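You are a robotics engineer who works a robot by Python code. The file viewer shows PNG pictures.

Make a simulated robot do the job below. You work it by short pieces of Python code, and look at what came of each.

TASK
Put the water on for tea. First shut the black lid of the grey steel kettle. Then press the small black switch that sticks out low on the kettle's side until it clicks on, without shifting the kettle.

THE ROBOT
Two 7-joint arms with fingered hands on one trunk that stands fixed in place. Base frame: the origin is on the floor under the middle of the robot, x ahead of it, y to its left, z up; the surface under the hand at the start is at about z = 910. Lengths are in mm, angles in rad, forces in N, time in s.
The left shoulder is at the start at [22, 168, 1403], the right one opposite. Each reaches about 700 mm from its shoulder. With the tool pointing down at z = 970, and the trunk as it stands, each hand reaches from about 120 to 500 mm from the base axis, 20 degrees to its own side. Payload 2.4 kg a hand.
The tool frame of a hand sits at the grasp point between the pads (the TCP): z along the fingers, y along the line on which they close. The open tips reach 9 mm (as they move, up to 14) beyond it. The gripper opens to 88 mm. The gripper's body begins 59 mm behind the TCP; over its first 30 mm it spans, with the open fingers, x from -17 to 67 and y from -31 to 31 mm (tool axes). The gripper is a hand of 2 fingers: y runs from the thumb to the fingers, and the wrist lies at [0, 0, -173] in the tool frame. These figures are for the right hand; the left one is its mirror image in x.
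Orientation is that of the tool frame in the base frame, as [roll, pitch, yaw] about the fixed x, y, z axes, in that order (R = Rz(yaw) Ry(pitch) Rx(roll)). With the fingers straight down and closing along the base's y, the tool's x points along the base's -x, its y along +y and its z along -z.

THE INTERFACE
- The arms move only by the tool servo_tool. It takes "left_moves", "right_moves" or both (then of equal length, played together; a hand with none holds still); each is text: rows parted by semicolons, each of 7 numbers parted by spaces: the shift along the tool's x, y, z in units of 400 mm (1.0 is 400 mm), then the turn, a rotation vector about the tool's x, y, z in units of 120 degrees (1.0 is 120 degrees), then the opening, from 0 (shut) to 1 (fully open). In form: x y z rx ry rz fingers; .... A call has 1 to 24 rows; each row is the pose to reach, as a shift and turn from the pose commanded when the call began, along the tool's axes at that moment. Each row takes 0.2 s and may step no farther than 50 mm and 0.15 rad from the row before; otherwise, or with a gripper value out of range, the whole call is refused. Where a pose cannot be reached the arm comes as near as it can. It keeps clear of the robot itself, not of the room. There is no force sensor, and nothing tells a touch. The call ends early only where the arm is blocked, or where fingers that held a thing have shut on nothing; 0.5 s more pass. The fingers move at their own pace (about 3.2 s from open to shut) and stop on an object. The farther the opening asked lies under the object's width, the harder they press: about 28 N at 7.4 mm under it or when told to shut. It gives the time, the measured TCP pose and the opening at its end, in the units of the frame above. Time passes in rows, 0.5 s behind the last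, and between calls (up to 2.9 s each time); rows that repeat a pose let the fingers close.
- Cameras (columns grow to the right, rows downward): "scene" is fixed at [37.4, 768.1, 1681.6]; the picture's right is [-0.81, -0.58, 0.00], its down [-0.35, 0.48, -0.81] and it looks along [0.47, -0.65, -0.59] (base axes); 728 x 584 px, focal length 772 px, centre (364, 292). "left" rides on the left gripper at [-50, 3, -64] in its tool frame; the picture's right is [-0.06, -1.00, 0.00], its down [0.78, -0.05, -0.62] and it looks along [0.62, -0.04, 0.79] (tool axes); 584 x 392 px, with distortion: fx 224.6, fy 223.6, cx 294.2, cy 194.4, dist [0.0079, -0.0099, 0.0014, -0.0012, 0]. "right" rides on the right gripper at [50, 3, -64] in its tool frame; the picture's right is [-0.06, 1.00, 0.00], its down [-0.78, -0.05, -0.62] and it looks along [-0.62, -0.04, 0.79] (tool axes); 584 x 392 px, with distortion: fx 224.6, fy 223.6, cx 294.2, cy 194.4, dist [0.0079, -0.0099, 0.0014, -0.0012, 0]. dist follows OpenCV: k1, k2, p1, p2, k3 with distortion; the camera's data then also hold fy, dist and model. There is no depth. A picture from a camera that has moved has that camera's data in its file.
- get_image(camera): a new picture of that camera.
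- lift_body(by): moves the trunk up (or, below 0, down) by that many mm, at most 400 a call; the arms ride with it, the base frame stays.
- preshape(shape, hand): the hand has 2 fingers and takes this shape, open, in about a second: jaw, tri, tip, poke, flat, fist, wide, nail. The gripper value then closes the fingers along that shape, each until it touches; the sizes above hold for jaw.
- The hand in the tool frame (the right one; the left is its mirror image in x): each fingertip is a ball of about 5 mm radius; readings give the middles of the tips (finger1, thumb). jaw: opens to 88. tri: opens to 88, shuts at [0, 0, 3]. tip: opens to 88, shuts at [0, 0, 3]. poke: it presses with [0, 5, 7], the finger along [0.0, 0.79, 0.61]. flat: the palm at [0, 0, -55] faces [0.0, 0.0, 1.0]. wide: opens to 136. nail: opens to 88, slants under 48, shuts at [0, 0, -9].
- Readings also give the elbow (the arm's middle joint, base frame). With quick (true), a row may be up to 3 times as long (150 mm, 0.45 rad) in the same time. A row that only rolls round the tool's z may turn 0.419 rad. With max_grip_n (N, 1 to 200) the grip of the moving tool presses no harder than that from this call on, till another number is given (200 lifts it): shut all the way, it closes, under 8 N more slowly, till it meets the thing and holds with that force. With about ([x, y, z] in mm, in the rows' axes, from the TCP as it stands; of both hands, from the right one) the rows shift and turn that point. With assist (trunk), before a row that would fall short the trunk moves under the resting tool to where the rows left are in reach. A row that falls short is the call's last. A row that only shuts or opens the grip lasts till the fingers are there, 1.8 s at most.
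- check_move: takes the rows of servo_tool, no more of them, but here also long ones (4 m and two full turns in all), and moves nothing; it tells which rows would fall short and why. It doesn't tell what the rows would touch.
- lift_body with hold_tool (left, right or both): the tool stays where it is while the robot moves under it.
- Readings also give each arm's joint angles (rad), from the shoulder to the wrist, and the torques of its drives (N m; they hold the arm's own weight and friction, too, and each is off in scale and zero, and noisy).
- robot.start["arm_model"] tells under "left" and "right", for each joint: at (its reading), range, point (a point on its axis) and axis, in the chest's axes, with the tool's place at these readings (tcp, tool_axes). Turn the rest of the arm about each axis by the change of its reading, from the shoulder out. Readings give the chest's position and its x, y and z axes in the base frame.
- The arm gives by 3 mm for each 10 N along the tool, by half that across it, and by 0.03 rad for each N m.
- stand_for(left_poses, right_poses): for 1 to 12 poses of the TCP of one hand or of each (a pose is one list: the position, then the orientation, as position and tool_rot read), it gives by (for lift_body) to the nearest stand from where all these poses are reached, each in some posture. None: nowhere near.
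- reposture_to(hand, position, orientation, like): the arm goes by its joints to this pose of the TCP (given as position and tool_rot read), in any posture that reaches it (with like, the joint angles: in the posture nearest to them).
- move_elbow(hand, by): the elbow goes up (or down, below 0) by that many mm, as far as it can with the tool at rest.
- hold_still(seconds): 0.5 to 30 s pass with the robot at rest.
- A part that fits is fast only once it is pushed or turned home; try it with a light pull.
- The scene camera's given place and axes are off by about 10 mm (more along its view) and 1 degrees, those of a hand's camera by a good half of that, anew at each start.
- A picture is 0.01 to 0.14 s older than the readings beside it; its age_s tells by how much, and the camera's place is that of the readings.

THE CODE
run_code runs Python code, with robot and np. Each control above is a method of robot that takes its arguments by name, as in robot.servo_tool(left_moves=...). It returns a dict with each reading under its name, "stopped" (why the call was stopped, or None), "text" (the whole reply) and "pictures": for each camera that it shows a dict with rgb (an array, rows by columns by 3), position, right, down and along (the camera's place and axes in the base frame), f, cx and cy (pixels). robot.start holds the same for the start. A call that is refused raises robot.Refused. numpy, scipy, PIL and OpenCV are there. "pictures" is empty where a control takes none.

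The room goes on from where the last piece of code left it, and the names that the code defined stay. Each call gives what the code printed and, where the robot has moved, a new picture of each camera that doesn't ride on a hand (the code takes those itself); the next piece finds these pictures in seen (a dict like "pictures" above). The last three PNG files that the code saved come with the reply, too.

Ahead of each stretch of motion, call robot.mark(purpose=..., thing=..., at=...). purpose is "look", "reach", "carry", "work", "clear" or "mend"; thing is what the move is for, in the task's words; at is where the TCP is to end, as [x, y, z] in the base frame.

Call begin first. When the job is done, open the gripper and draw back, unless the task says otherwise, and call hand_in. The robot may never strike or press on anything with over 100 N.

Request:
begin()

```text
The code runs in /workdir/runs/start0.
time_s: 0.0
left_position: [294.2, 372.3, 1323.8]
left_tool_rot: [-3.14, -0.001, -3.141]
left_opening: 88.2
left_shape: jaw
left_fingertips: [[0.2, 49.2, 3.1], [-0.3, -49.4, 2.3]]
left_joint angles: [0.866, 1.445, -0.429, 1.892, -1.511, 2.005, -1.161]
left_joint torques: [2.58, 3.78, 2.93, -0.05, 0.02, -0.02, -0.01]
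left_elbow: [70.4, 434.2, 1392.3]
right_position: [298.7, 53.2, 1419.2]
right_tool_rot: [-3.138, -0.002, 3.142]
right_opening: 88.2
right_shape: jaw
right_fingertips: [[0.2, 48.5, 3.9], [0.2, -48.7, 3.4]]
right_joint angles: [1.827, 0.112, -1.129, 1.621, 1.869, -2.011, 0.061]
right_joint torques: [8.0, 0.5, 1.82, -1.01, 0.02, 0.07, 0.14]
right_elbow: [282.5, -172.5, 1484.5]
trunk travel left (down, up): [-631.0, 219.0]
chest position: [5.5, 2.6, 1403.1]
chest axes: [[0.9999, -0.0002, -0.0102], [0.0002, 1.0, -0.0018], [0.0102, 0.0018, 0.9999]]
at 0 s; pictures: scene
```

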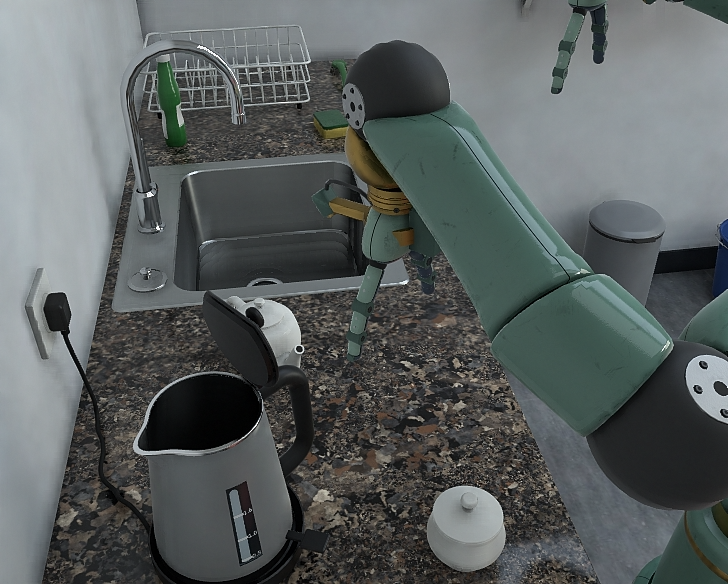

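```python
from PIL import Image
import cv2, json
print({k:v for k,v in robot.start.items() if k not in('pictures','text')})
P={}
for c in ['scene','left','right']:
    r=robot.get_image(camera=c)
    p=r['pictures'][c]; P[c]=p
    print(c,{k:v for k,v in p.items() if k!='rgb'})
    Image.fromarray(p['rgb']).resize((p['rgb'].shape[1]*2,p['rgb'].shape[0]*2),Image.LANCZOS).save(c+'0.png')
```

```text
{'stopped': None, 'time_s': 0.0, 'left_position': [294.2, 372.3, 1323.8], 'left_tool_rot': [-3.14, -0.001, -3.141], 'left_opening': 88.2, 'left_shape': 'jaw', 'left_fingertips': [[0.2, 49.2, 3.1], [-0.3, -49.4, 2.3]], 'left_joint angles': [0.866, 1.445, -0.429, 1.892, -1.511, 2.005, -1.161], 'left_joint torques': [2.58, 3.78, 2.93, -0.05, 0.02, -0.02, -0.01], 'left_elbow': [70.4, 434.2, 1392.3], 'right_position': [298.7, 53.2, 1419.2], 'right_tool_rot': [-3.138, -0.002, 3.142], 'right_opening': 88.2, 'right_shape': 'jaw', 'right_fingertips': [[0.2, 48.5, 3.9], [0.2, -48.7, 3.4]], 'right_joint angles': [1.827, 0.112, -1.129, 1.621, 1.869, -2.011, 0.061], 'right_joint torques': [8.0, 0.5, 1.82, -1.01, 0.02, 0.07, 0.14], 'right_elbow': [282.5, -172.5, 1484.5], 'trunk travel left (down, up)': [-631.0, 219.0], 'chest position': [5.5, 2.6, 1403.1], 'chest axes': [[0.9999, -0.0002, -0.0102], [0.0002, 1.0, -0.0018], [0.0102, 0.0018, 0.9999]], 'arm_model': {'left': {'at': [0.86516, 1.44566, -0.4297, 1.89176, -1.51233, 2.00503, -1.16064], 'range': [[-1.15192, 2.96706], [-0.40143, 2.56563], [-2.56563, 2.56563], [0.03491, 2.51327], [-2.86234, 2.86234], [-2.00713, 2.00713], [-3.00197, 3.00197]], 'point': [[16.2, 101.2, 0.6], [16.2, 165.3, 0.7], [23.9, 245.8, -5.7], [66.7, 432.2, -9.0], [143.1, 428.6, 27.0], [283.4, 367.0, 99.9], [284.0, 367.1, 44.9]], 'axis': [[0.0, -1.0, -0.0018], [0.6464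, -0.0014, 0.763], [-0.0952, -0.9923, 0.0789], [0.4189, -0.1118, -0.9011], [-0.8269, 0.363, -0.4295], [0.399, 0.9169, 0.0068], [-0.0116, -0.0024, 0.9999]], 'slides': [False, False, False, False, False, False, False], 'tcp': [285.4, 367.4, -73.2], 'tool_axes': [[-0.9999, 0.0004, -0.0116], [0.0003, 1.0, 0.0024], [0.0116, 0.0024, -0.9999]]}, 'right': {'at': [1.82771, 0.11257, -1.12958, 1.62176, 1.8689, -2.00992, 0.06074], 'range': [[-1.15192, 2.96706], [-0.40143, 2.56563], [-2.56563, 2.56563], [0.03491, 2.51327], [-2.86234, 2.86234], [-2.00713, 2.00713], [-3.00197, 3.00197]], 'point': [[16.2, -106.2, 0.2], [16.2, -170.3, 0.1], [94.1, -179.5, 20.7], [275.5, -176.2, 81.1], [297.0, -105.9, 122.8], [286.8, 47.2, 195.2], [287.4, 47.4, 140.2]], 'axis': [[0.0, -1.0, -0.0018], [0.2567, 0.0017, -0.9665], [0.9604, -0.1127, 0.2549], [-0.2785, -0.4258, 0.8609], [-0.0604, 0.9023, 0.4268], [0.9981, 0.0612, 0.012], [0.0119, 0.0026, -0.9999]], 'slides': [False, False, False, False, False, False, False], 'tcp': [288.8, 47.7, 22.2], 'tool_axes': [[-0.9999, -0.0005, -0.0119], [-0.0005, 1.0, 0.0025], [0.0119, 0.0026, -0.9999]]}}}
scene {'position': array([  37.4,  768.1, 1681.6]), 'right': array([-0.8112, -0.5848,  0.    ]), 'down': array([-0.3451,  0.4787, -0.8073]), 'along': array([ 0.4721, -0.6549, -0.5901]), 'f': 771.9, 'cx': 364.0, 'cy': 292.0, 'age_s': 0.096}
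left {'position': array([ 344.6,  375.7, 1387.6]), 'right': array([ 6.020e-02, -9.982e-01,  2.000e-04]), 'down': array([-0.7834, -0.0471,  0.6197]), 'along': array([-0.6186, -0.0375, -0.7849]), 'f': 224.6, 'cx': 294.2, 'cy': 194.4, 'fy': 223.6, 'dist': array([ 0.0079, -0.0099,  0.0014, -0.0012,  0.    ]), 'model': 'radial', 'age_s': 0.022}
right {'position': array([ 248.6,   57.4, 1484.3]), 'right': array([ 0.0616,  0.9981, -0.0021]), 'down': array([ 0.7856, -0.0471,  0.6171]), 'along': array([ 0.6157, -0.0396, -0.7869]), 'f': 224.6, 'cx': 294.2, 'cy': 194.4, 'fy': 223.6, 'dist': array([ 0.0079, -0.0099,  0.0014, -0.0012,  0.    ]), 'model': 'radial', 'age_s': 0.047}
at 0 s; pictures: scene0.png, left0.png, right0.png
```

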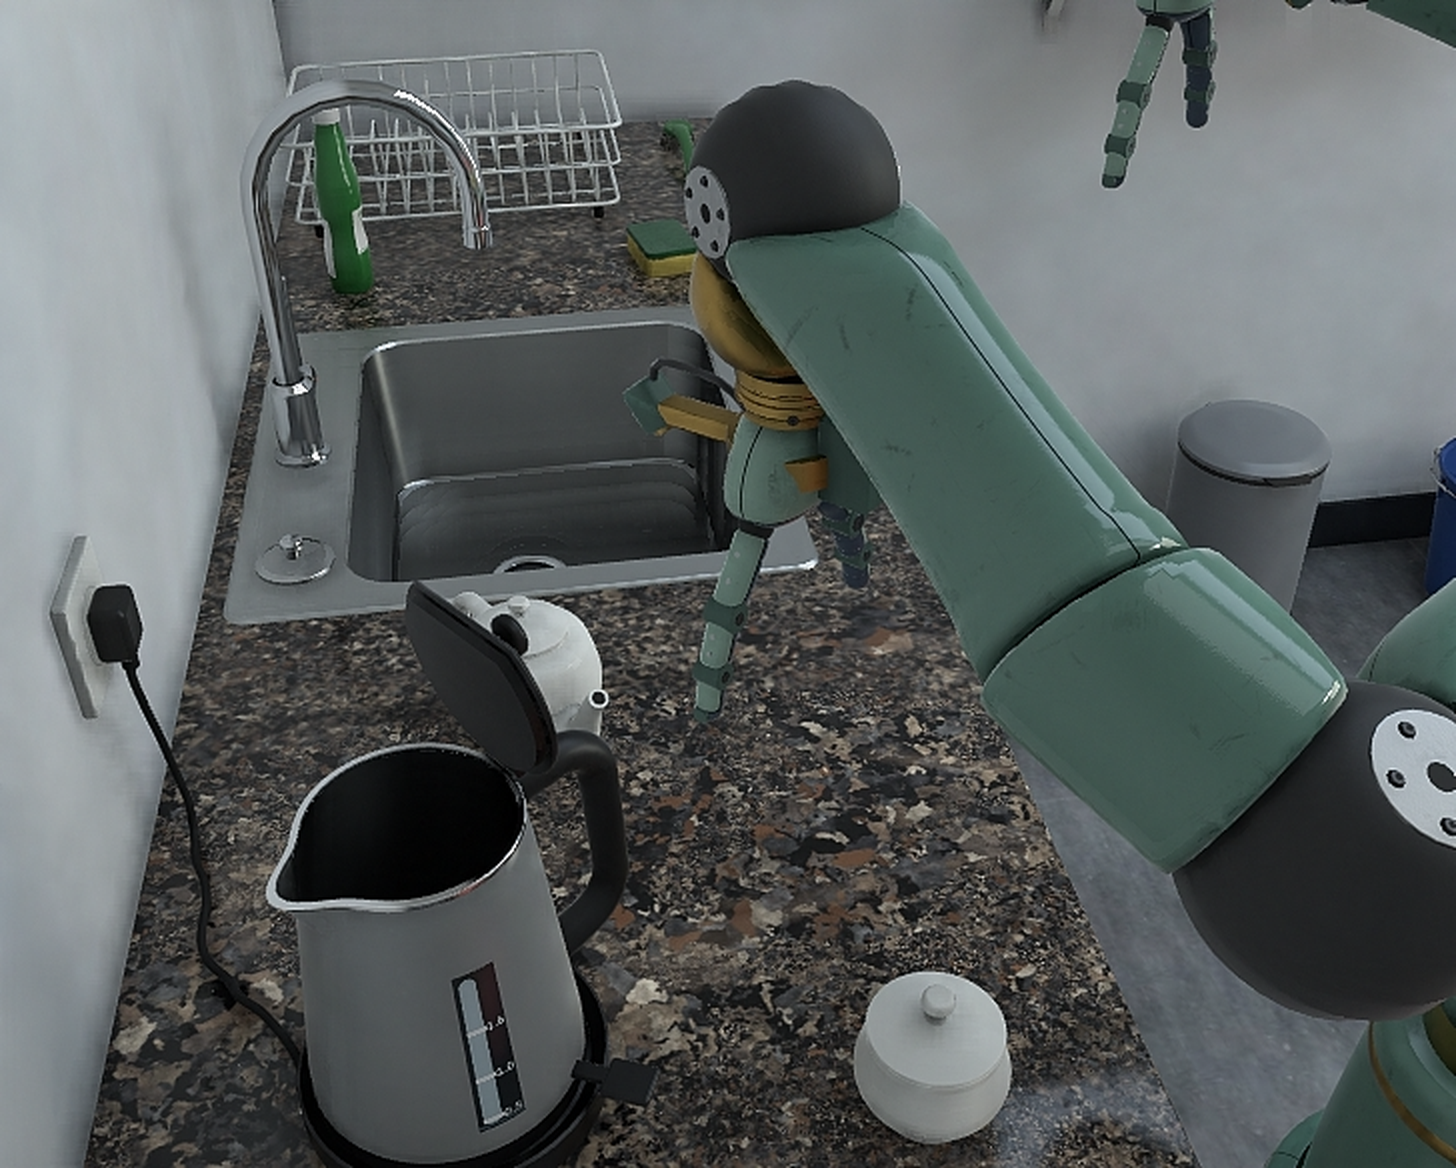

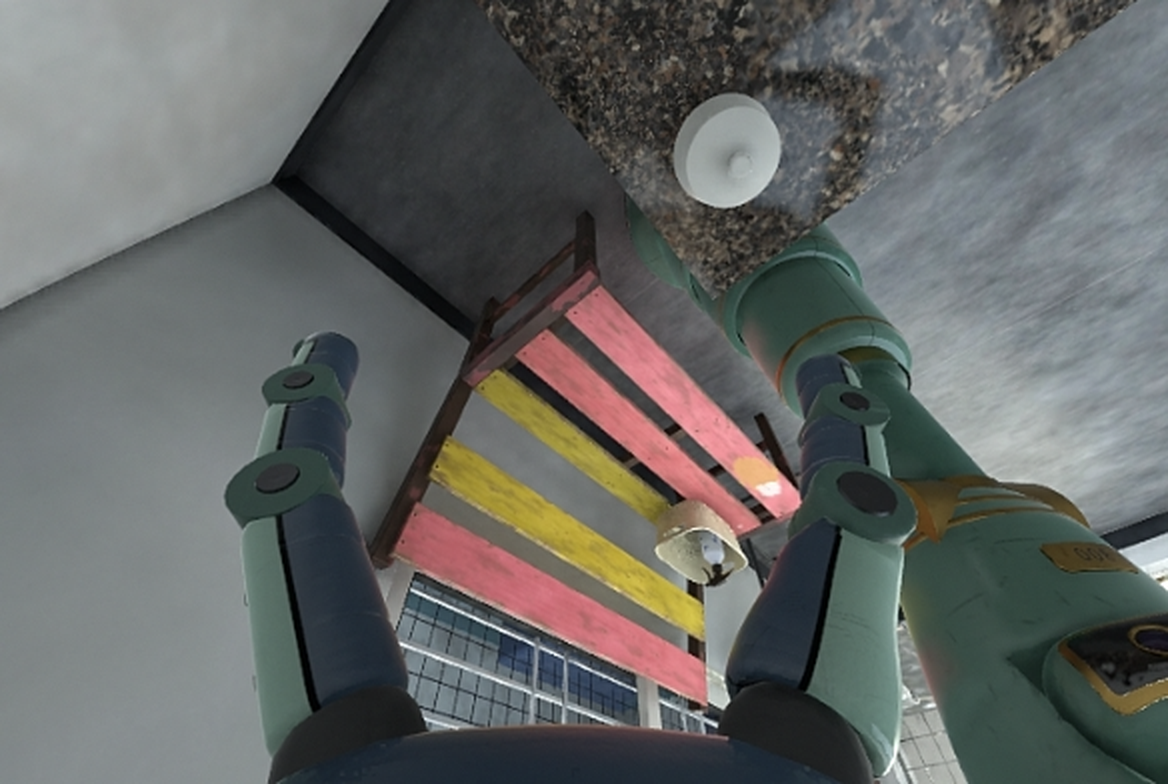

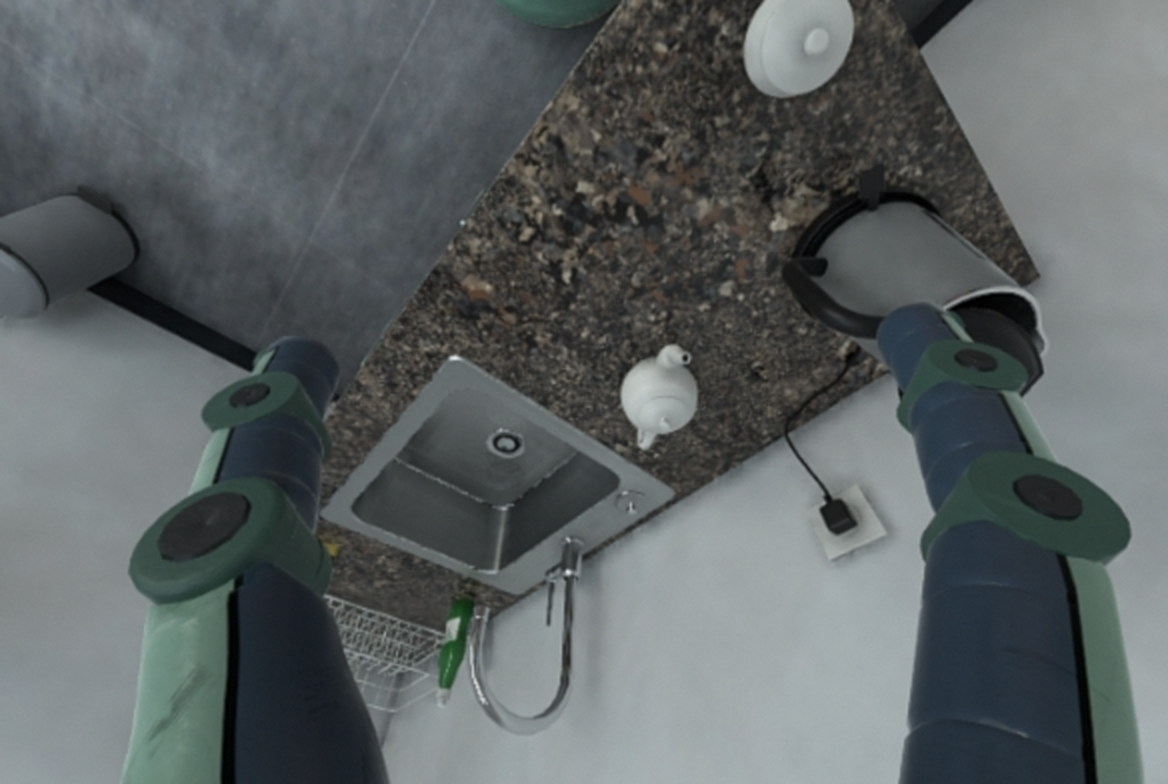

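```python
from scipy.spatial.transform import Rotation as Rot
from PIL import ImageDraw
def ray(p,u,v):
    if 'dist' in p:
        K=np.array([[p['f'],0,p['cx']],[0,p['fy'],p['cy']],[0,0,1]])
        x,y=cv2.undistortPoints(np.array([[[u,v]]],float),K,np.array(p['dist']))[0,0]
    else:
        x=(u-p['cx'])/p['f'];y=(v-p['cy'])/p['f']
    d=np.array(p['right'])*x+np.array(p['down'])*y+np.array(p['along'])
    return np.array(p['position'],float),d/np.linalg.norm(d)
def onz(p,u,v,z):
    o,d=ray(p,u,v);return o+d*(z-o[2])/d[2]
def tri(*rs):
    A=np.zeros((3,3));b=np.zeros(3)
    for o,d in rs:
        M=np.eye(3)-np.outer(d,d);A+=M;b+=M@o
    X=np.linalg.solve(A,b)
    return X.round(1),[round(float(np.linalg.norm(np.cross(X-o,d))),1) for o,d in rs]
def proj(p,X):
    X=np.atleast_2d(np.array(X,float))-np.array(p['position'])
    x=X@np.array(p['right']);y=X@np.array(p['down']);z=X@np.array(p['along'])
    x=x/z;y=y/z
    if 'dist' in p:
        k1,k2,p1,p2,k3=p['dist'];r2=x*x+y*y
        rad=1+k1*r2+k2*r2*r2
        x,y=x*rad+2*p1*x*y+p2*(r2+2*x*x),y*rad+p1*(r2+2*y*y)+2*p2*x*y
    return np.stack([x*p['f']+p['cx'],y*p.get('fy',p['f'])+p['cy']],1)
def crop(p,box,s,name,gamma=1.0,pts=None,lines=None,grid=20):
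    im=p['rgb'].astype(float)/255
    im=(im**gamma*255).astype(np.uint8)
    I=Image.fromarray(im).crop(box).resize(((box[2]-box[0])*s,(box[3]-box[1])*s),Image.BICUBIC)
    D=ImageDraw.Draw(I)
    f=lambda u,v:((u+.5-box[0])*s,(v+.5-box[1])*s)
    if grid:
        for u in range((box[0]//grid+1)*grid,box[2],grid):
            x,_=f(u,0);D.line([x,0,x,8],fill='yellow');D.text((x+2,8),str(u),fill='yellow')
        for v in range((box[1]//grid+1)*grid,box[3],grid):
            _,y=f(0,v);D.line([0,y,8,y],fill='yellow');D.text((10,y-4),str(v),fill='yellow')
        for u in range((box[0]//grid+1)*grid,box[2],grid):
            for v in range((box[1]//grid+1)*grid,box[3],grid):
                x,y=f(u,v);D.ellipse([x-1,y-1,x+1,y+1],fill='yellow')
    if pts is not None:
        for u,v in proj(p,pts):
            x,y=f(u,v);D.ellipse([x-3,y-3,x+3,y+3],outline='red')
    if lines is not None:
        for L in lines:
            D.line([f(u,v) for u,v in proj(p,L)],fill='cyan')
    I.save(name)
crop(P['scene'],(110,270,360,584),4,'a.png',0.6)
crop(P['right'],(370,60,540,220),7,'b.png',0.6)
```

```text
at 0 s; pictures: a.png, b.png
```

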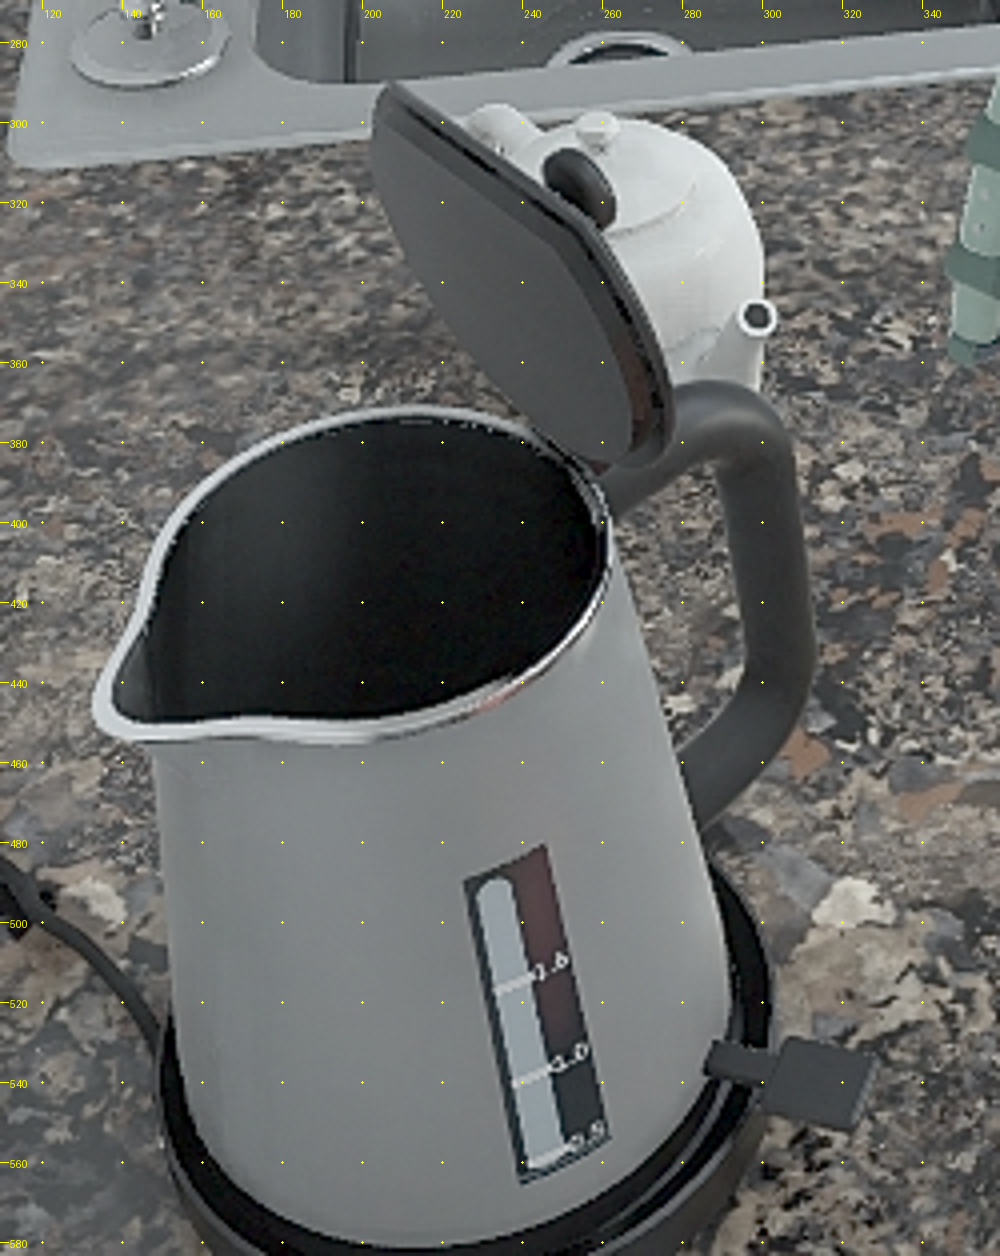

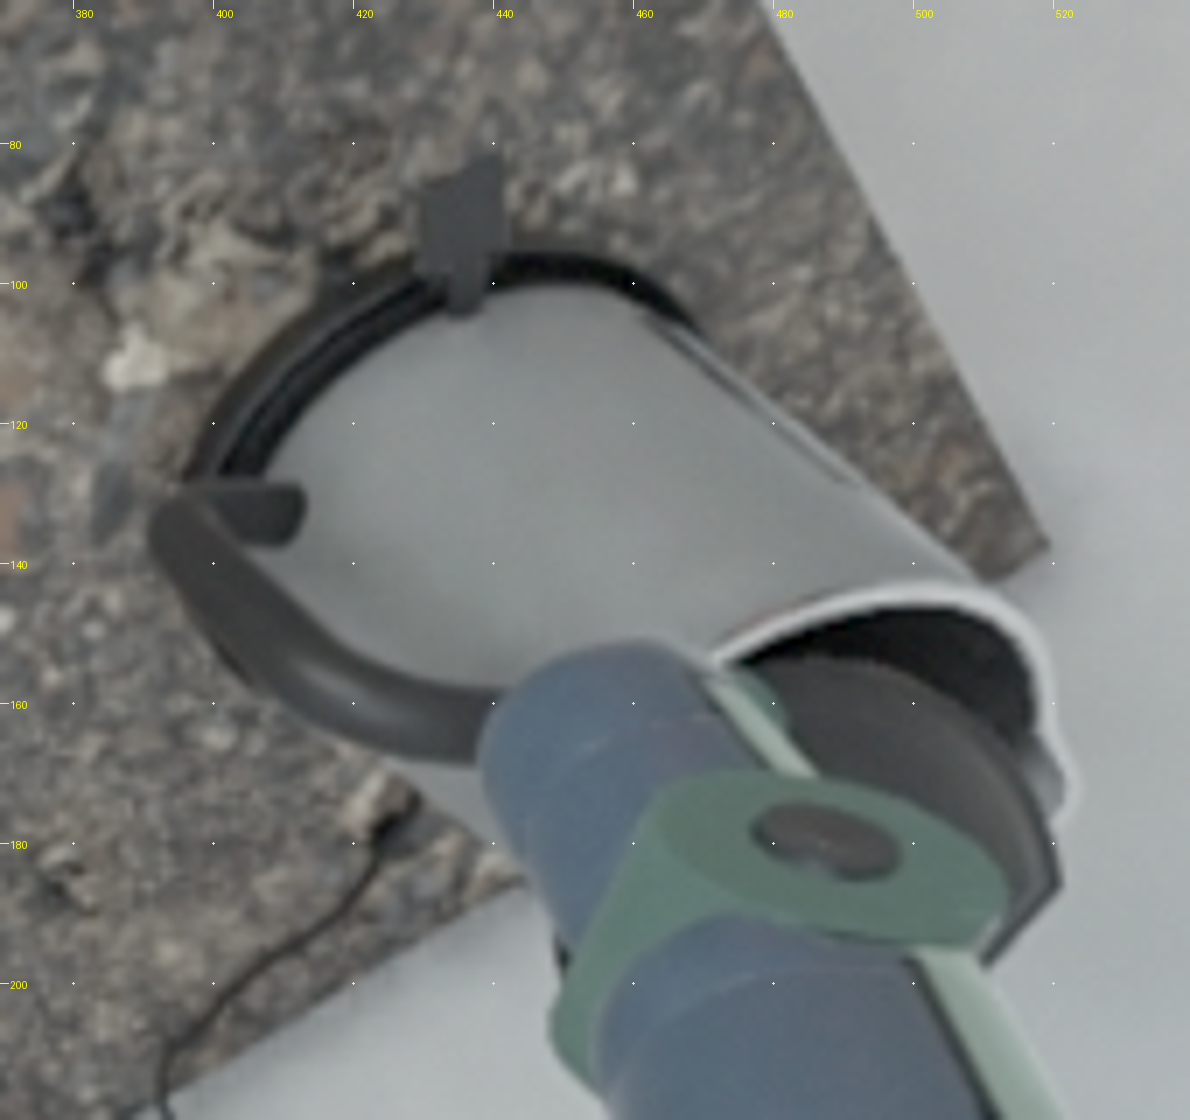

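```python
S=P['scene'];R_=P['right'];L_=P['left']
pairs={'paddle':((314.5,539),(435.5,90)),'stemroot':((287,533.5),(436,103.5)),'spout':((134,449),(523,174)),
'sugarknob':((468.5,499),(408,20)),'teaspout':((299,348.5),(342.5,178.5)),'teaknob':((259,301),(332,212)),
'whitespot':((321,495),(389,111)),'sinkcorner':((408,283),(227,178.5)),'sinkcorner2':((112,309),(337,246)),'plug':((146,270),(315,253.5)),'handlelow':((283,468),(411,133)),'lidcorner':((253,322),(521,186))}
for k,(a,b) in pairs.items(): print(k,tri(ray(S,*a),ray(R_,*b)))
print('sugar L',tri(ray(S,468.5,499),ray(L_,370,82)),tri(ray(R_,408,20),ray(L_,370,82)))
for uv in [(42,584),(130,160),(596,584),(500,360)]: print(onz(S,*uv,910))
for uv in [(519.5,138),(445,0),(311,0)]: print(onz(R_,*uv,910))
```

```text
paddle (array([394.3, 364.9, 944.7]), [2.2, 2.2])
stemroot (array([425. , 376.5, 942.9]), [2.3, 2.3])
spout (array([ 512.1,  483.9, 1120.9]), [2.9, 2.9])
sugarknob (array([263.5, 252.7, 996. ]), [3.2, 3.2])
teaspout (array([585.3, 162.6, 993.4]), [1.4, 1.4])
teaknob (array([ 680.6,  135.9, 1017.6]), [1.9, 1.9])
whitespot (array([449.4, 286.4, 902.7]), [1.8, 1.8])
sinkcorner (array([ 630.8, -181.9,  888.8]), [5.2, 5.2])
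sinkcorner2 (array([978.3, 183.7, 899.7]), [1.8, 1.8])
plug (array([990.9,  93.7, 923.2]), [1.6, 1.6])
handlelow (array([479.3, 322.1, 969.1]), [1.3, 1.3])
lidcorner (array([ 454.7,  366.3, 1228.3]), [1.8, 1.8])
sugar L (array([269.9, 247. , 987.1]), [0.5, 0.5]) (array([265.9, 250.9, 993.6]), [5.6, 5.6])
[623.27633818 570.03851484 910.        ]
[1363.71280001 -186.87873317  910.        ]
[121.61864243 208.38982096 910.        ]
[386.0507776  -67.15150671 910.        ]
[538.21042142 652.71708696 910.        ]
[234.21528622 350.73034657 910.        ]
[220.3878454   90.87197851 910.        ]
at 0 s; pictures: none, as the robot has not moved
```

```python
def Rm(r): return Rot.from_euler('xyz',r).as_matrix()
st=robot.start
tips=[]
for h in ['left','right']:
    for t in st[h+'_fingertips']:
        tips.append(np.array(st[h+'_position'])+Rm(st[h+'_tool_rot'])@np.array(t))
print(np.array(tips),proj(S,tips))
crop(S,(330,230,460,380),7,'a.png',0.7,pts=tips)
crop(S,(520,0,640,120),7,'b.png',0.7,pts=tips)
print(proj(L_,tips[:2]),proj(R_,tips[2:]))
rim=[(150,406),(160,391),(180,378),(200,373),(220,373),(240,378),(255,389),(261,402),(258,418),(248,433),(235,443),(220,449),(200,452)]
for z in [1115,1120,1125]:
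    Q=np.array([onz(S,*uv,z) for uv in rim])
    A=np.c_[2*Q[:,:2],np.ones(len(Q))];s=np.linalg.lstsq(A,(Q[:,:2]**2).sum(1),rcond=None)[0]
    r=np.sqrt(s[2]+s[0]**2+s[1]**2);print(z,s[:2],r,np.round(np.linalg.norm(Q[:,:2]-s[:2],axis=1)-r,1), onz(S,135,449,z))
```

```text
[[ 293.96766619  421.49487132 1320.621847  ]
 [ 294.5270577   322.89658471 1321.57838108]
 [ 298.47210152  101.68558687 1415.12618999]
 [ 298.51339301    4.48801924 1415.97539025]] [[356.5262633  342.83765225]
 [427.90121129 278.16661041]
 [555.57982659  83.14307959]
 [596.27573874  53.32485671]]
[[160.41677716 183.60161917]
 [425.7507921  196.61947176]] [[421.83162947 179.50397303]
 [165.106036   193.31402184]]
1115 [503.73014342 402.53507185] 58.127392563321855 [-0.9  0.6  1.3  0.2 -1.  -0.6 -0.1  0.4 -0.3  0.4  0.9  0.2 -1. ] [ 520.07114443  479.62287954 1115.        ]
1120 [499.61498155 405.76102427] 57.61444345845744 [-0.9  0.6  1.2  0.2 -1.  -0.6 -0.1  0.4 -0.3  0.4  0.8  0.2 -1. ] [ 515.81178029  482.16856539 1120.        ]
1125 [495.49981968 408.98697669] 57.10149435358757 [-0.9  0.6  1.2  0.2 -0.9 -0.6 -0.1  0.4 -0.3  0.4  0.8  0.2 -1. ] [ 511.55241615  484.71425123 1125.        ]
at 0 s; pictures: a.png, b.png
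```

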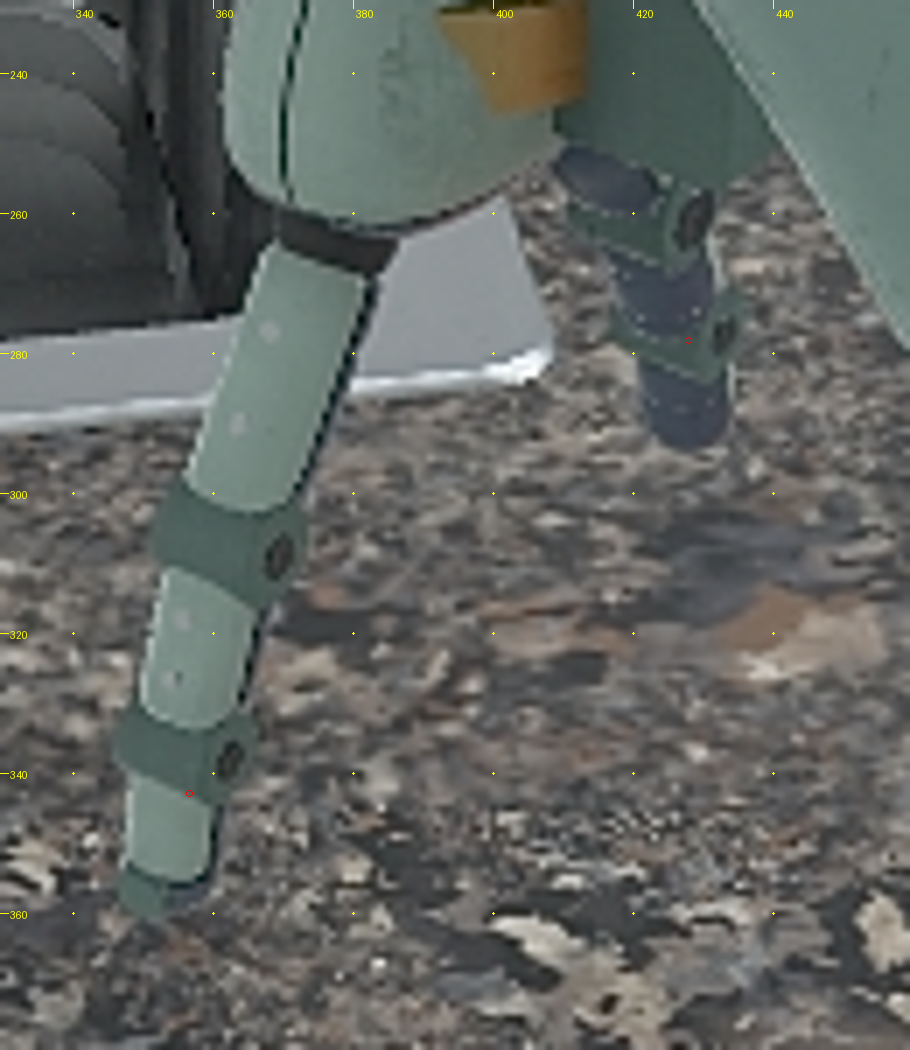

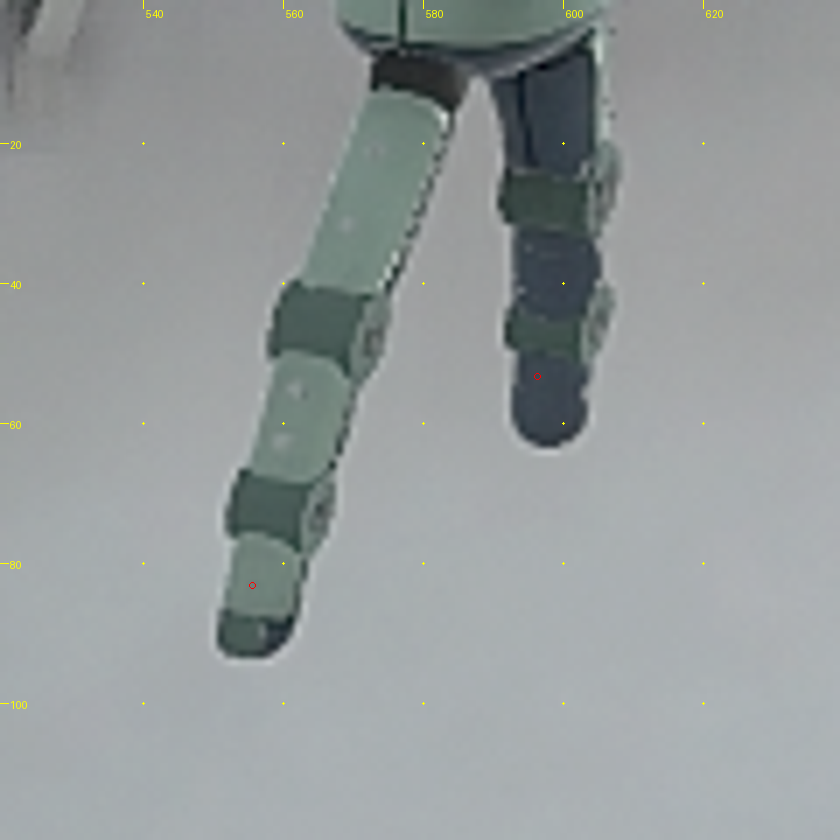

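```python
from scipy.optimize import least_squares
def adj(p,d):
    # d: shift (camera axes) , rotation (camera axes)
    M=np.stack([p['right'],p['down'],p['along']],1)
    U,_,Vt=np.linalg.svd(M);M=U@Vt
    q=dict(p);q['position']=np.array(p['position'])+M@d[:3]
    M2=M@Rot.from_rotvec(d[3:6]).as_matrix()
    q['right'],q['down'],q['along']=M2.T
    return q
def tri_raw(rs):
    A=np.zeros((3,3));b=np.zeros(3)
    for o,d in rs:
        M=np.eye(3)-np.outer(d,d);A+=M;b+=M@o
    return np.linalg.solve(A,b)
known=[(tips[0],(353.3,354)),(tips[1],(427.5,287.5)),(tips[2],(556,88.2)),(tips[3],(598,58))]
obs=[[('scene',S,pairs[k][0]),('right',R_,pairs[k][1])] for k in ['paddle','stemroot','teaspout','teaknob','plug']]
obs.append([('scene',S,(468.5,499)),('right',R_,(408,20)),('left',L_,(370,82))])
plane=[[('scene',S,pairs['whitespot'][0]),('right',R_,pairs['whitespot'][1])]]
idx={'scene':0,'left':6,'right':12}
sig=np.r_[[7,7,12],[.012]*3,[4]*3,[.007]*3,[4]*3,[.007]*3,3]
def res(x):
    r=list(x/sig);cache={}
    def A(c,p):
        if id(p) not in cache: cache[id(p)]=adj(p,x[idx[c]:idx[c]+6])
        return cache[id(p)]
    for X,uv in known: r+=list((proj(A('scene',S),X)[0]-uv)/1.5)
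    for grp,pl in ((obs,0),(plane,1)):
        for o in grp:
            X=tri_raw([ray(A(c,p),*uv) for c,p,uv in o])
            for c,p,uv in o: r+=list((proj(A(c,p),X)[0]-uv)/(1.5 if c=='scene' else 0.8))
            if pl: r.append((X[2]-910-x[18])/2)
    return np.array(r)
sol=least_squares(res,np.zeros(19),x_scale=sig);x=sol.x;print(x.round(3),sol.cost)
def rect(p,x0,x1,y0,y1,z=910,s=1.0):
    xs=np.arange(x0,x1,s);ys=np.arange(y0,y1,s)
    G=np.stack(np.meshgrid(xs,ys),-1).reshape(-1,2)
    uv=proj(p,np.c_[G,np.full(len(G),z)]).reshape(len(ys),len(xs),2).astype(np.float32)
    return cv2.remap(p['rgb'],uv[...,0],uv[...,1],cv2.INTER_CUBIC)
Sa,La,Ra=adj(S,x[:6]),adj(L_,x[6:12]),adj(R_,x[12:18])
B=(100,900,-200,600)
ims=[rect(p,*B) for p in (Sa,Ra,La)]
Image.fromarray(np.hstack(ims)).save('a.png')
```

```text
[ 4.890e+00 -6.508e+00  6.293e+00  1.000e-03 -6.000e-03  1.000e-03
  1.495e+00  2.263e+00  6.210e-01 -3.000e-03  1.000e-03  2.000e-03
  1.273e+00  2.633e+00  5.798e+00 -4.000e-03 -3.000e-03  7.000e-03
  6.630e-01] 4.938651291223471
at 0 s; pictures: none, as the robot has not moved
```

View /workdir/runs/start0/a.png

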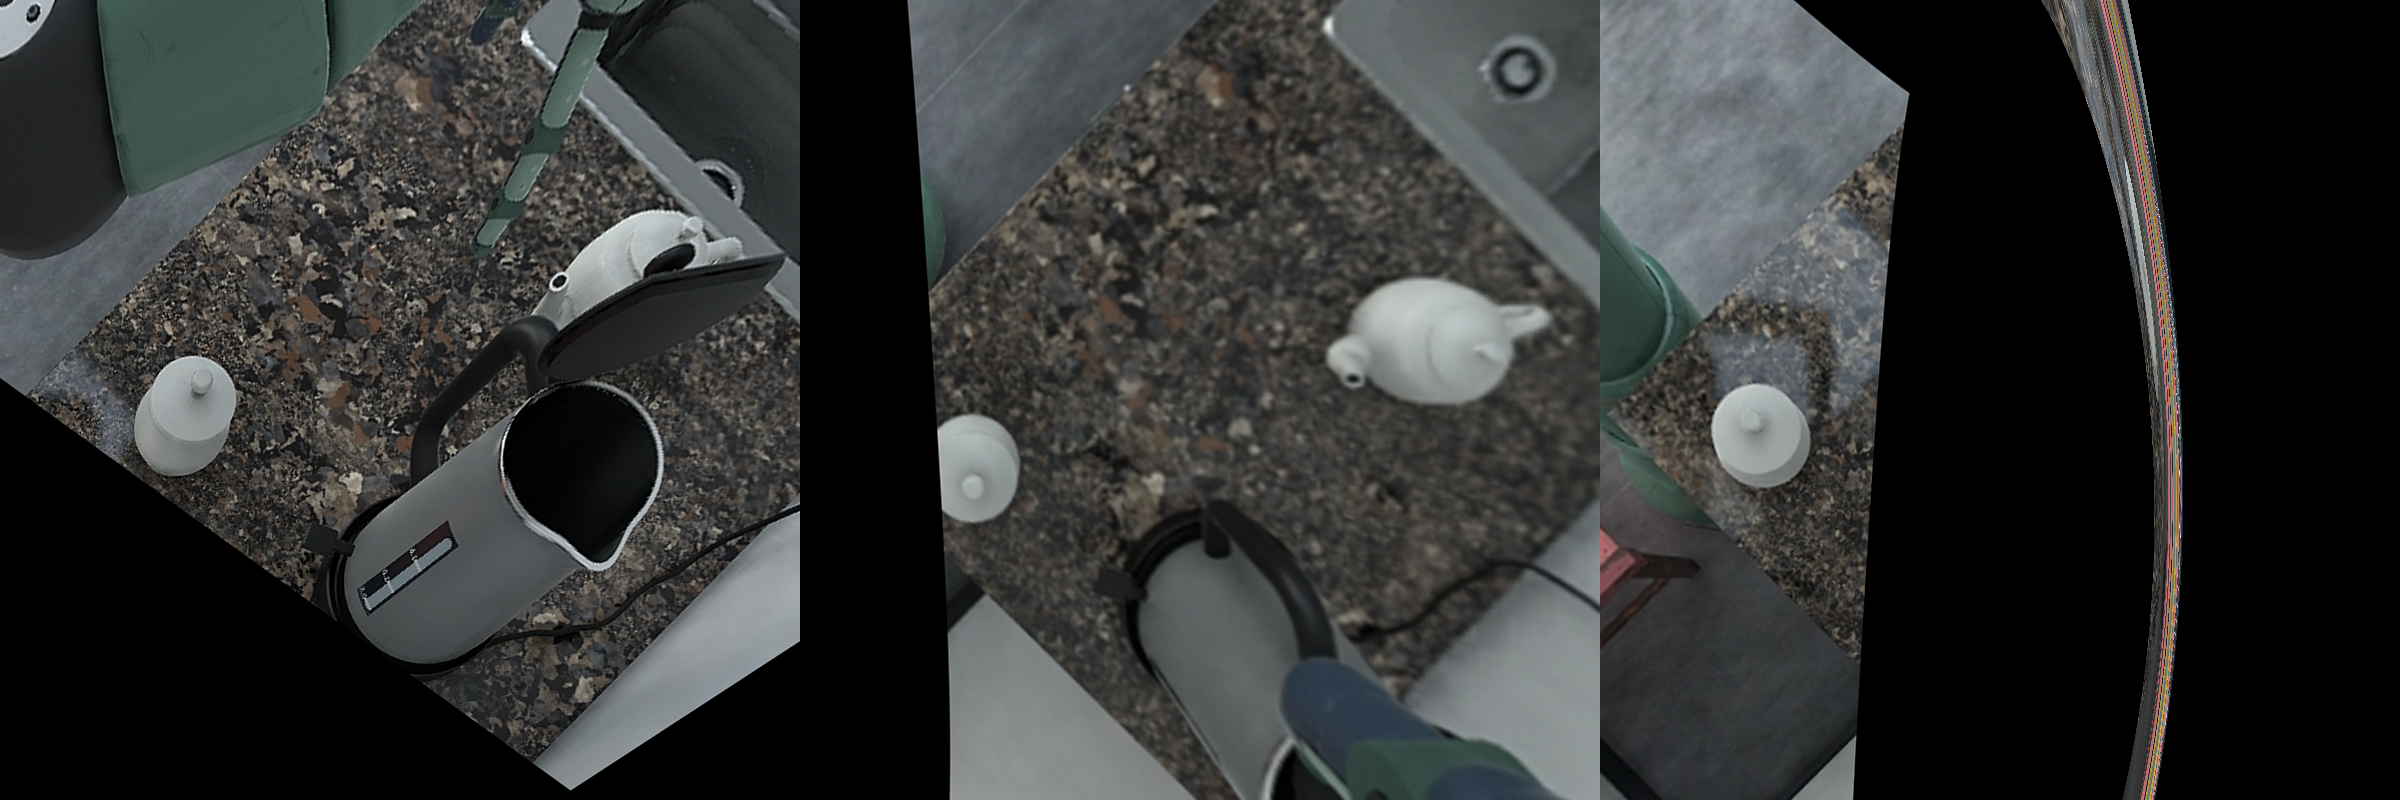

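```python
def match(c1,p1,c2,p2,x,B=(100,900,-200,600),w=30,m=12,thr=0.72,blur=1.8,step=45):
    a1=adj(p1,x[idx[c1]:idx[c1]+6]);a2=adj(p2,x[idx[c2]:idx[c2]+6]);z=910+x[18]
    def g(a):
        I=cv2.cvtColor(rect(a,*B,z=z),cv2.COLOR_RGB2GRAY).astype(np.float32)
        return cv2.GaussianBlur(I,(0,0),blur)-cv2.GaussianBlur(I,(0,0),10),I
    (I1,J1),(I2,J2)=g(a1),g(a2);out=[]
    for j in range(w+m,I1.shape[0]-w-m,step):
        for i in range(w+m,I1.shape[1]-w-m,step):
            T=I1[j-w:j+w+1,i-w:i+w+1]
            if T.std()<4 or (J1[j-w:j+w+1,i-w:i+w+1]==0).mean()>.05: continue
            C=cv2.matchTemplate(I2[j-w-m:j+w+m+1,i-w-m:i+w+m+1],T,cv2.TM_CCOEFF_NORMED)
            b,a=np.unravel_index(C.argmax(),C.shape)
            if C.max()<thr or min(a,b)==0 or max(a,b)>=2*m: continue
            da=.5*(C[b,a-1]-C[b,a+1])/(C[b,a-1]-2*C[b,a]+C[b,a+1]);db=.5*(C[b-1,a]-C[b+1,a])/(C[b-1,a]-2*C[b,a]+C[b+1,a])
            X1=[B[0]+i,B[2]+j,z];X2=[B[0]+i+a+da-m,B[2]+j+b+db-m,z]
            out.append([(c1,p1,tuple(proj(a1,X1)[0])),(c2,p2,tuple(proj(a2,X2)[0]))])
    return out
m1=match('scene',S,'right',R_,x);m2=match('scene',S,'left',L_,x,thr=.6,step=25);m3=match('right',R_,'left',L_,x,thr=.6,step=25)
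print(len(m1),len(m2),len(m3))
plane=m1+m2+m3
sol=least_squares(res,x,x_scale=sig,loss='soft_l1');x=sol.x;print(x.round(3),sol.cost)
Sa,La,Ra=adj(S,x[:6]),adj(L_,x[6:12]),adj(R_,x[12:18])
for k,(a,b) in pairs.items(): print(k,tri(ray(Sa,*a),ray(Ra,*b)))
print(proj(Sa,tips))
for z in [1120,1125,1130]:
    Q=np.array([onz(Sa,*uv,z) for uv in rim])
    A=np.c_[2*Q[:,:2],np.ones(len(Q))];s=np.linalg.lstsq(A,(Q[:,:2]**2).sum(1),rcond=None)[0]
    r=np.sqrt(s[2]+s[0]**2+s[1]**2);print(z,s[:2],r, onz(Sa,135,449,z))
    Q=np.array([onz(Ra,*uv,z) for uv in [(472,154),(480,149),(490,145.5),(500,144),(510,146),(517,153)]]);print(np.linalg.norm(Q[:,:2]-s[:2],axis=1)-r)
```

```text
73 38 40
[ 5.3380e+00  1.4510e+00  1.2648e+01  1.4000e-02 -6.0000e-03  4.0000e-03
  3.0290e+00  1.8950e+00 -6.7120e+00  5.0000e-03  3.0000e-03  1.1000e-02
 -1.6130e+00  6.6800e+00  1.0317e+01 -3.0000e-03 -3.0000e-03  3.0000e-03
  3.0670e+00] 34.71211454247855
paddle (array([404.1, 354.1, 952.3]), [0.7, 0.7])
stemroot (array([434.4, 365.5, 950.6]), [1.0, 1.0])
spout (array([ 520.4,  471.4, 1124. ]), [1.9, 1.9])
sugarknob (array([ 274.7,  244.5, 1003.1]), [0.7, 0.7])
teaspout (array([ 589.9,  155.3, 1004.6]), [0.5, 0.5])
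teaknob (array([ 683.3,  129.1, 1029. ]), [0.1, 0.1])
whitespot (array([458. , 276.8, 913. ]), [1.1, 1.1])
sinkcorner (array([ 630.1, -177. ,  910.8]), [2.7, 2.7])
sinkcorner2 (array([980. , 175. , 912.7]), [2.3, 2.3])
plug (array([991.2,  86.7, 936.9]), [3.0, 3.0])
handlelow (array([487.4, 311.8, 977.4]), [2.0, 2.0])
lidcorner (array([ 462.2,  354.6, 1230.7]), [0.8, 0.8])
[[353.62285453 353.04176958]
 [427.01398786 286.75046675]
 [556.34689026  88.42721618]
 [597.62774489  58.50184177]]
1120 [509.98956156 391.79291554] 58.3141245138642 [ 525.57949391  468.26754413 1120.        ]
[-7.19932186 -4.92952854 -3.71454083 -2.02918295 -0.75012303  0.71217292]
1125 [505.72663958 395.09870993] 57.786838139274394 [ 521.17560507  470.88184174 1125.        ]
[-2.37535176 -1.84789159 -2.84778531 -3.54409148 -5.02753329 -6.20759043]
1130 [501.4637176  398.40450433] 57.259551764682115 [ 516.77171623  473.49613935 1130.        ]
[  3.11121624   2.15284996  -0.83559199  -3.85485542  -8.29539806
 -12.6619615 ]
at 0 s; pictures: none, as the robot has not moved
```

```python
C=np.array([507.3,393.9,1123.]);az=np.radians(78.5)
e=np.array([np.cos(az),np.sin(az),0]);hx=np.array([np.sin(az),-np.cos(az),0]);ez=np.array([0,0,1.])
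def lidpts(th,H,r=57,off=0,cut=46,d0=58):
    u=e*np.cos(th)+ez*np.sin(th);n=-e*np.sin(th)+ez*np.cos(th)
    t=np.linspace(0,2*np.pi,60)
    return H+np.outer(d0+np.minimum(r*np.cos(t),cut),u)+np.outer(r*np.sin(t),hx)+n*off
H=C-58*e+ez*4
crop(Sa,(110,270,360,584),4,'a.png',0.6,lines=[lidpts(np.radians(80),H),lidpts(0,C-58*e,58,cut=99)],pts=[H])
crop(Ra,(370,60,540,220),7,'b.png',0.6,lines=[lidpts(np.radians(80),H),lidpts(0,C-58*e,58,cut=99)])
AM=st['arm_model']['left']
def fk(q,rd=st):
    Rr=np.eye(3);t=np.zeros(3);pts=[]
    for i in range(7):
        p=np.array(AM['point'][i]);a=np.array(AM['axis'][i]);a=a/np.linalg.norm(a)
        pts.append(Rr@p+t)
        Ri=Rot.from_rotvec(a*(q[i]-AM['at'][i])).as_matrix()
        t=t+Rr@(p-Ri@p);Rr=Rr@Ri
    Cx=np.array(rd['chest axes']).T;cp=np.array(rd['chest position'])
    return cp+Cx@(Rr@np.array(AM['tcp'])+t),Cx@Rr@np.array(AM['tool_axes']).T,[cp+Cx@p for p in pts]
lo,hi=np.array(AM['range']).T
def ik(p,Rw,q0,rd=st):
    q0=np.clip(q0,lo+1e-3,hi-1e-3)
    def f(q):
        a,b,_=fk(q,rd);return np.r_[a-p,200*Rot.from_matrix(b@Rw.T).as_rotvec(),2*(q-q0)]
    s=least_squares(f,q0,bounds=(lo,hi));return s.x,np.linalg.norm(s.fun[:6])
Rd=np.diag([-1.,1,-1])
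def ori(azd,tilt,roll=0):
    return Rot.from_euler('z',azd,degrees=True).as_matrix()@Rot.from_euler('y',-tilt,degrees=True).as_matrix()@Rd@Rot.from_euler('z',roll,degrees=True).as_matrix()
def lidpt(th,r,off):
    th=np.radians(th);return H+r*(e*np.cos(th)+ez*np.sin(th))+off*(-e*np.sin(th)+ez*np.cos(th))
for o in [(30,40),(45,40),(60,40),(78,40)]:
    q=np.array(st['left_joint angles']);print(o)
    for p in [lidpt(80,90,50),lidpt(80,90,10),lidpt(40,90,10),lidpt(0,90,5)]:
        q,er=ik(p,ori(*o),q);print(p.round(),q.round(2),round(er,1),fk(q)[2][3].round())
```

```text
(30, 40)
[ 489.  304. 1224.] [ 0.86  0.86 -0.72  1.71 -2.61  1.52 -0.54] 0.0 [ 178.  362. 1294.]
[ 497.  343. 1217.] [ 0.85  0.91 -0.69  1.61 -2.57  1.41 -0.62] 0.0 [ 169.  371. 1299.]
[ 508.  398. 1193.] [ 0.83  0.93 -0.68  1.39 -2.52  1.21 -0.77] 0.0 [ 164.  375. 1300.]
[ 514.  425. 1132.] [ 0.78  0.87 -0.7   1.16 -2.53  0.99 -0.83] 0.0 [ 167.  364. 1283.]
(45, 40)
[ 489.  304. 1224.] [ 0.94  0.79 -0.8   1.64 -2.7   1.69 -0.31] 0.0 [ 198.  345. 1297.]
[ 497.  343. 1217.] [ 0.93  0.84 -0.78  1.54 -2.67  1.57 -0.39] 0.0 [ 190.  356. 1301.]
[ 508.  398. 1193.] [ 0.91  0.87 -0.77  1.34 -2.64  1.36 -0.5 ] 0.0 [ 183.  362. 1302.]
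[ 514.  425. 1132.] [ 0.86  0.81 -0.79  1.11 -2.67  1.13 -0.53] 0.0 [ 185.  351. 1286.]
(60, 40)
[ 489.  304. 1224.] [ 1.03  0.7  -0.87  1.51 -2.74  1.82 -0.11] 0.0 [ 219.  326. 1303.]
[ 497.  343. 1217.] [ 1.02  0.75 -0.86  1.42 -2.73  1.71 -0.18] 0.0 [ 211.  337. 1306.]
[ 508.  398. 1193.] [ 1.01  0.78 -0.85  1.22 -2.72  1.5  -0.28] 0.0 [ 206.  343. 1307.]
[ 514.  425. 1132.] [ 0.96  0.72 -0.87  0.97 -2.75  1.26 -0.29] 0.0 [ 208.  331. 1292.]
(78, 40)
[ 489.  304. 1224.] [ 1.13  0.59 -0.95  1.3  -2.75  1.95  0.11] 0.1 [ 242.  300. 1314.]
[ 497.  343. 1217.] [ 1.13  0.64 -0.94  1.2  -2.75  1.84  0.04] 0.0 [ 237.  311. 1318.]
[ 508.  398. 1193.] [ 1.13  0.65 -0.94  0.97 -2.75  1.62 -0.06] 0.0 [ 235.  314. 1320.]
[ 514.  425. 1132.] [ 1.11  0.55 -0.96  0.64 -2.78  1.34 -0.09] 0.0 [ 244.  291. 1308.]
at 0 s; pictures: a.png, b.png
```

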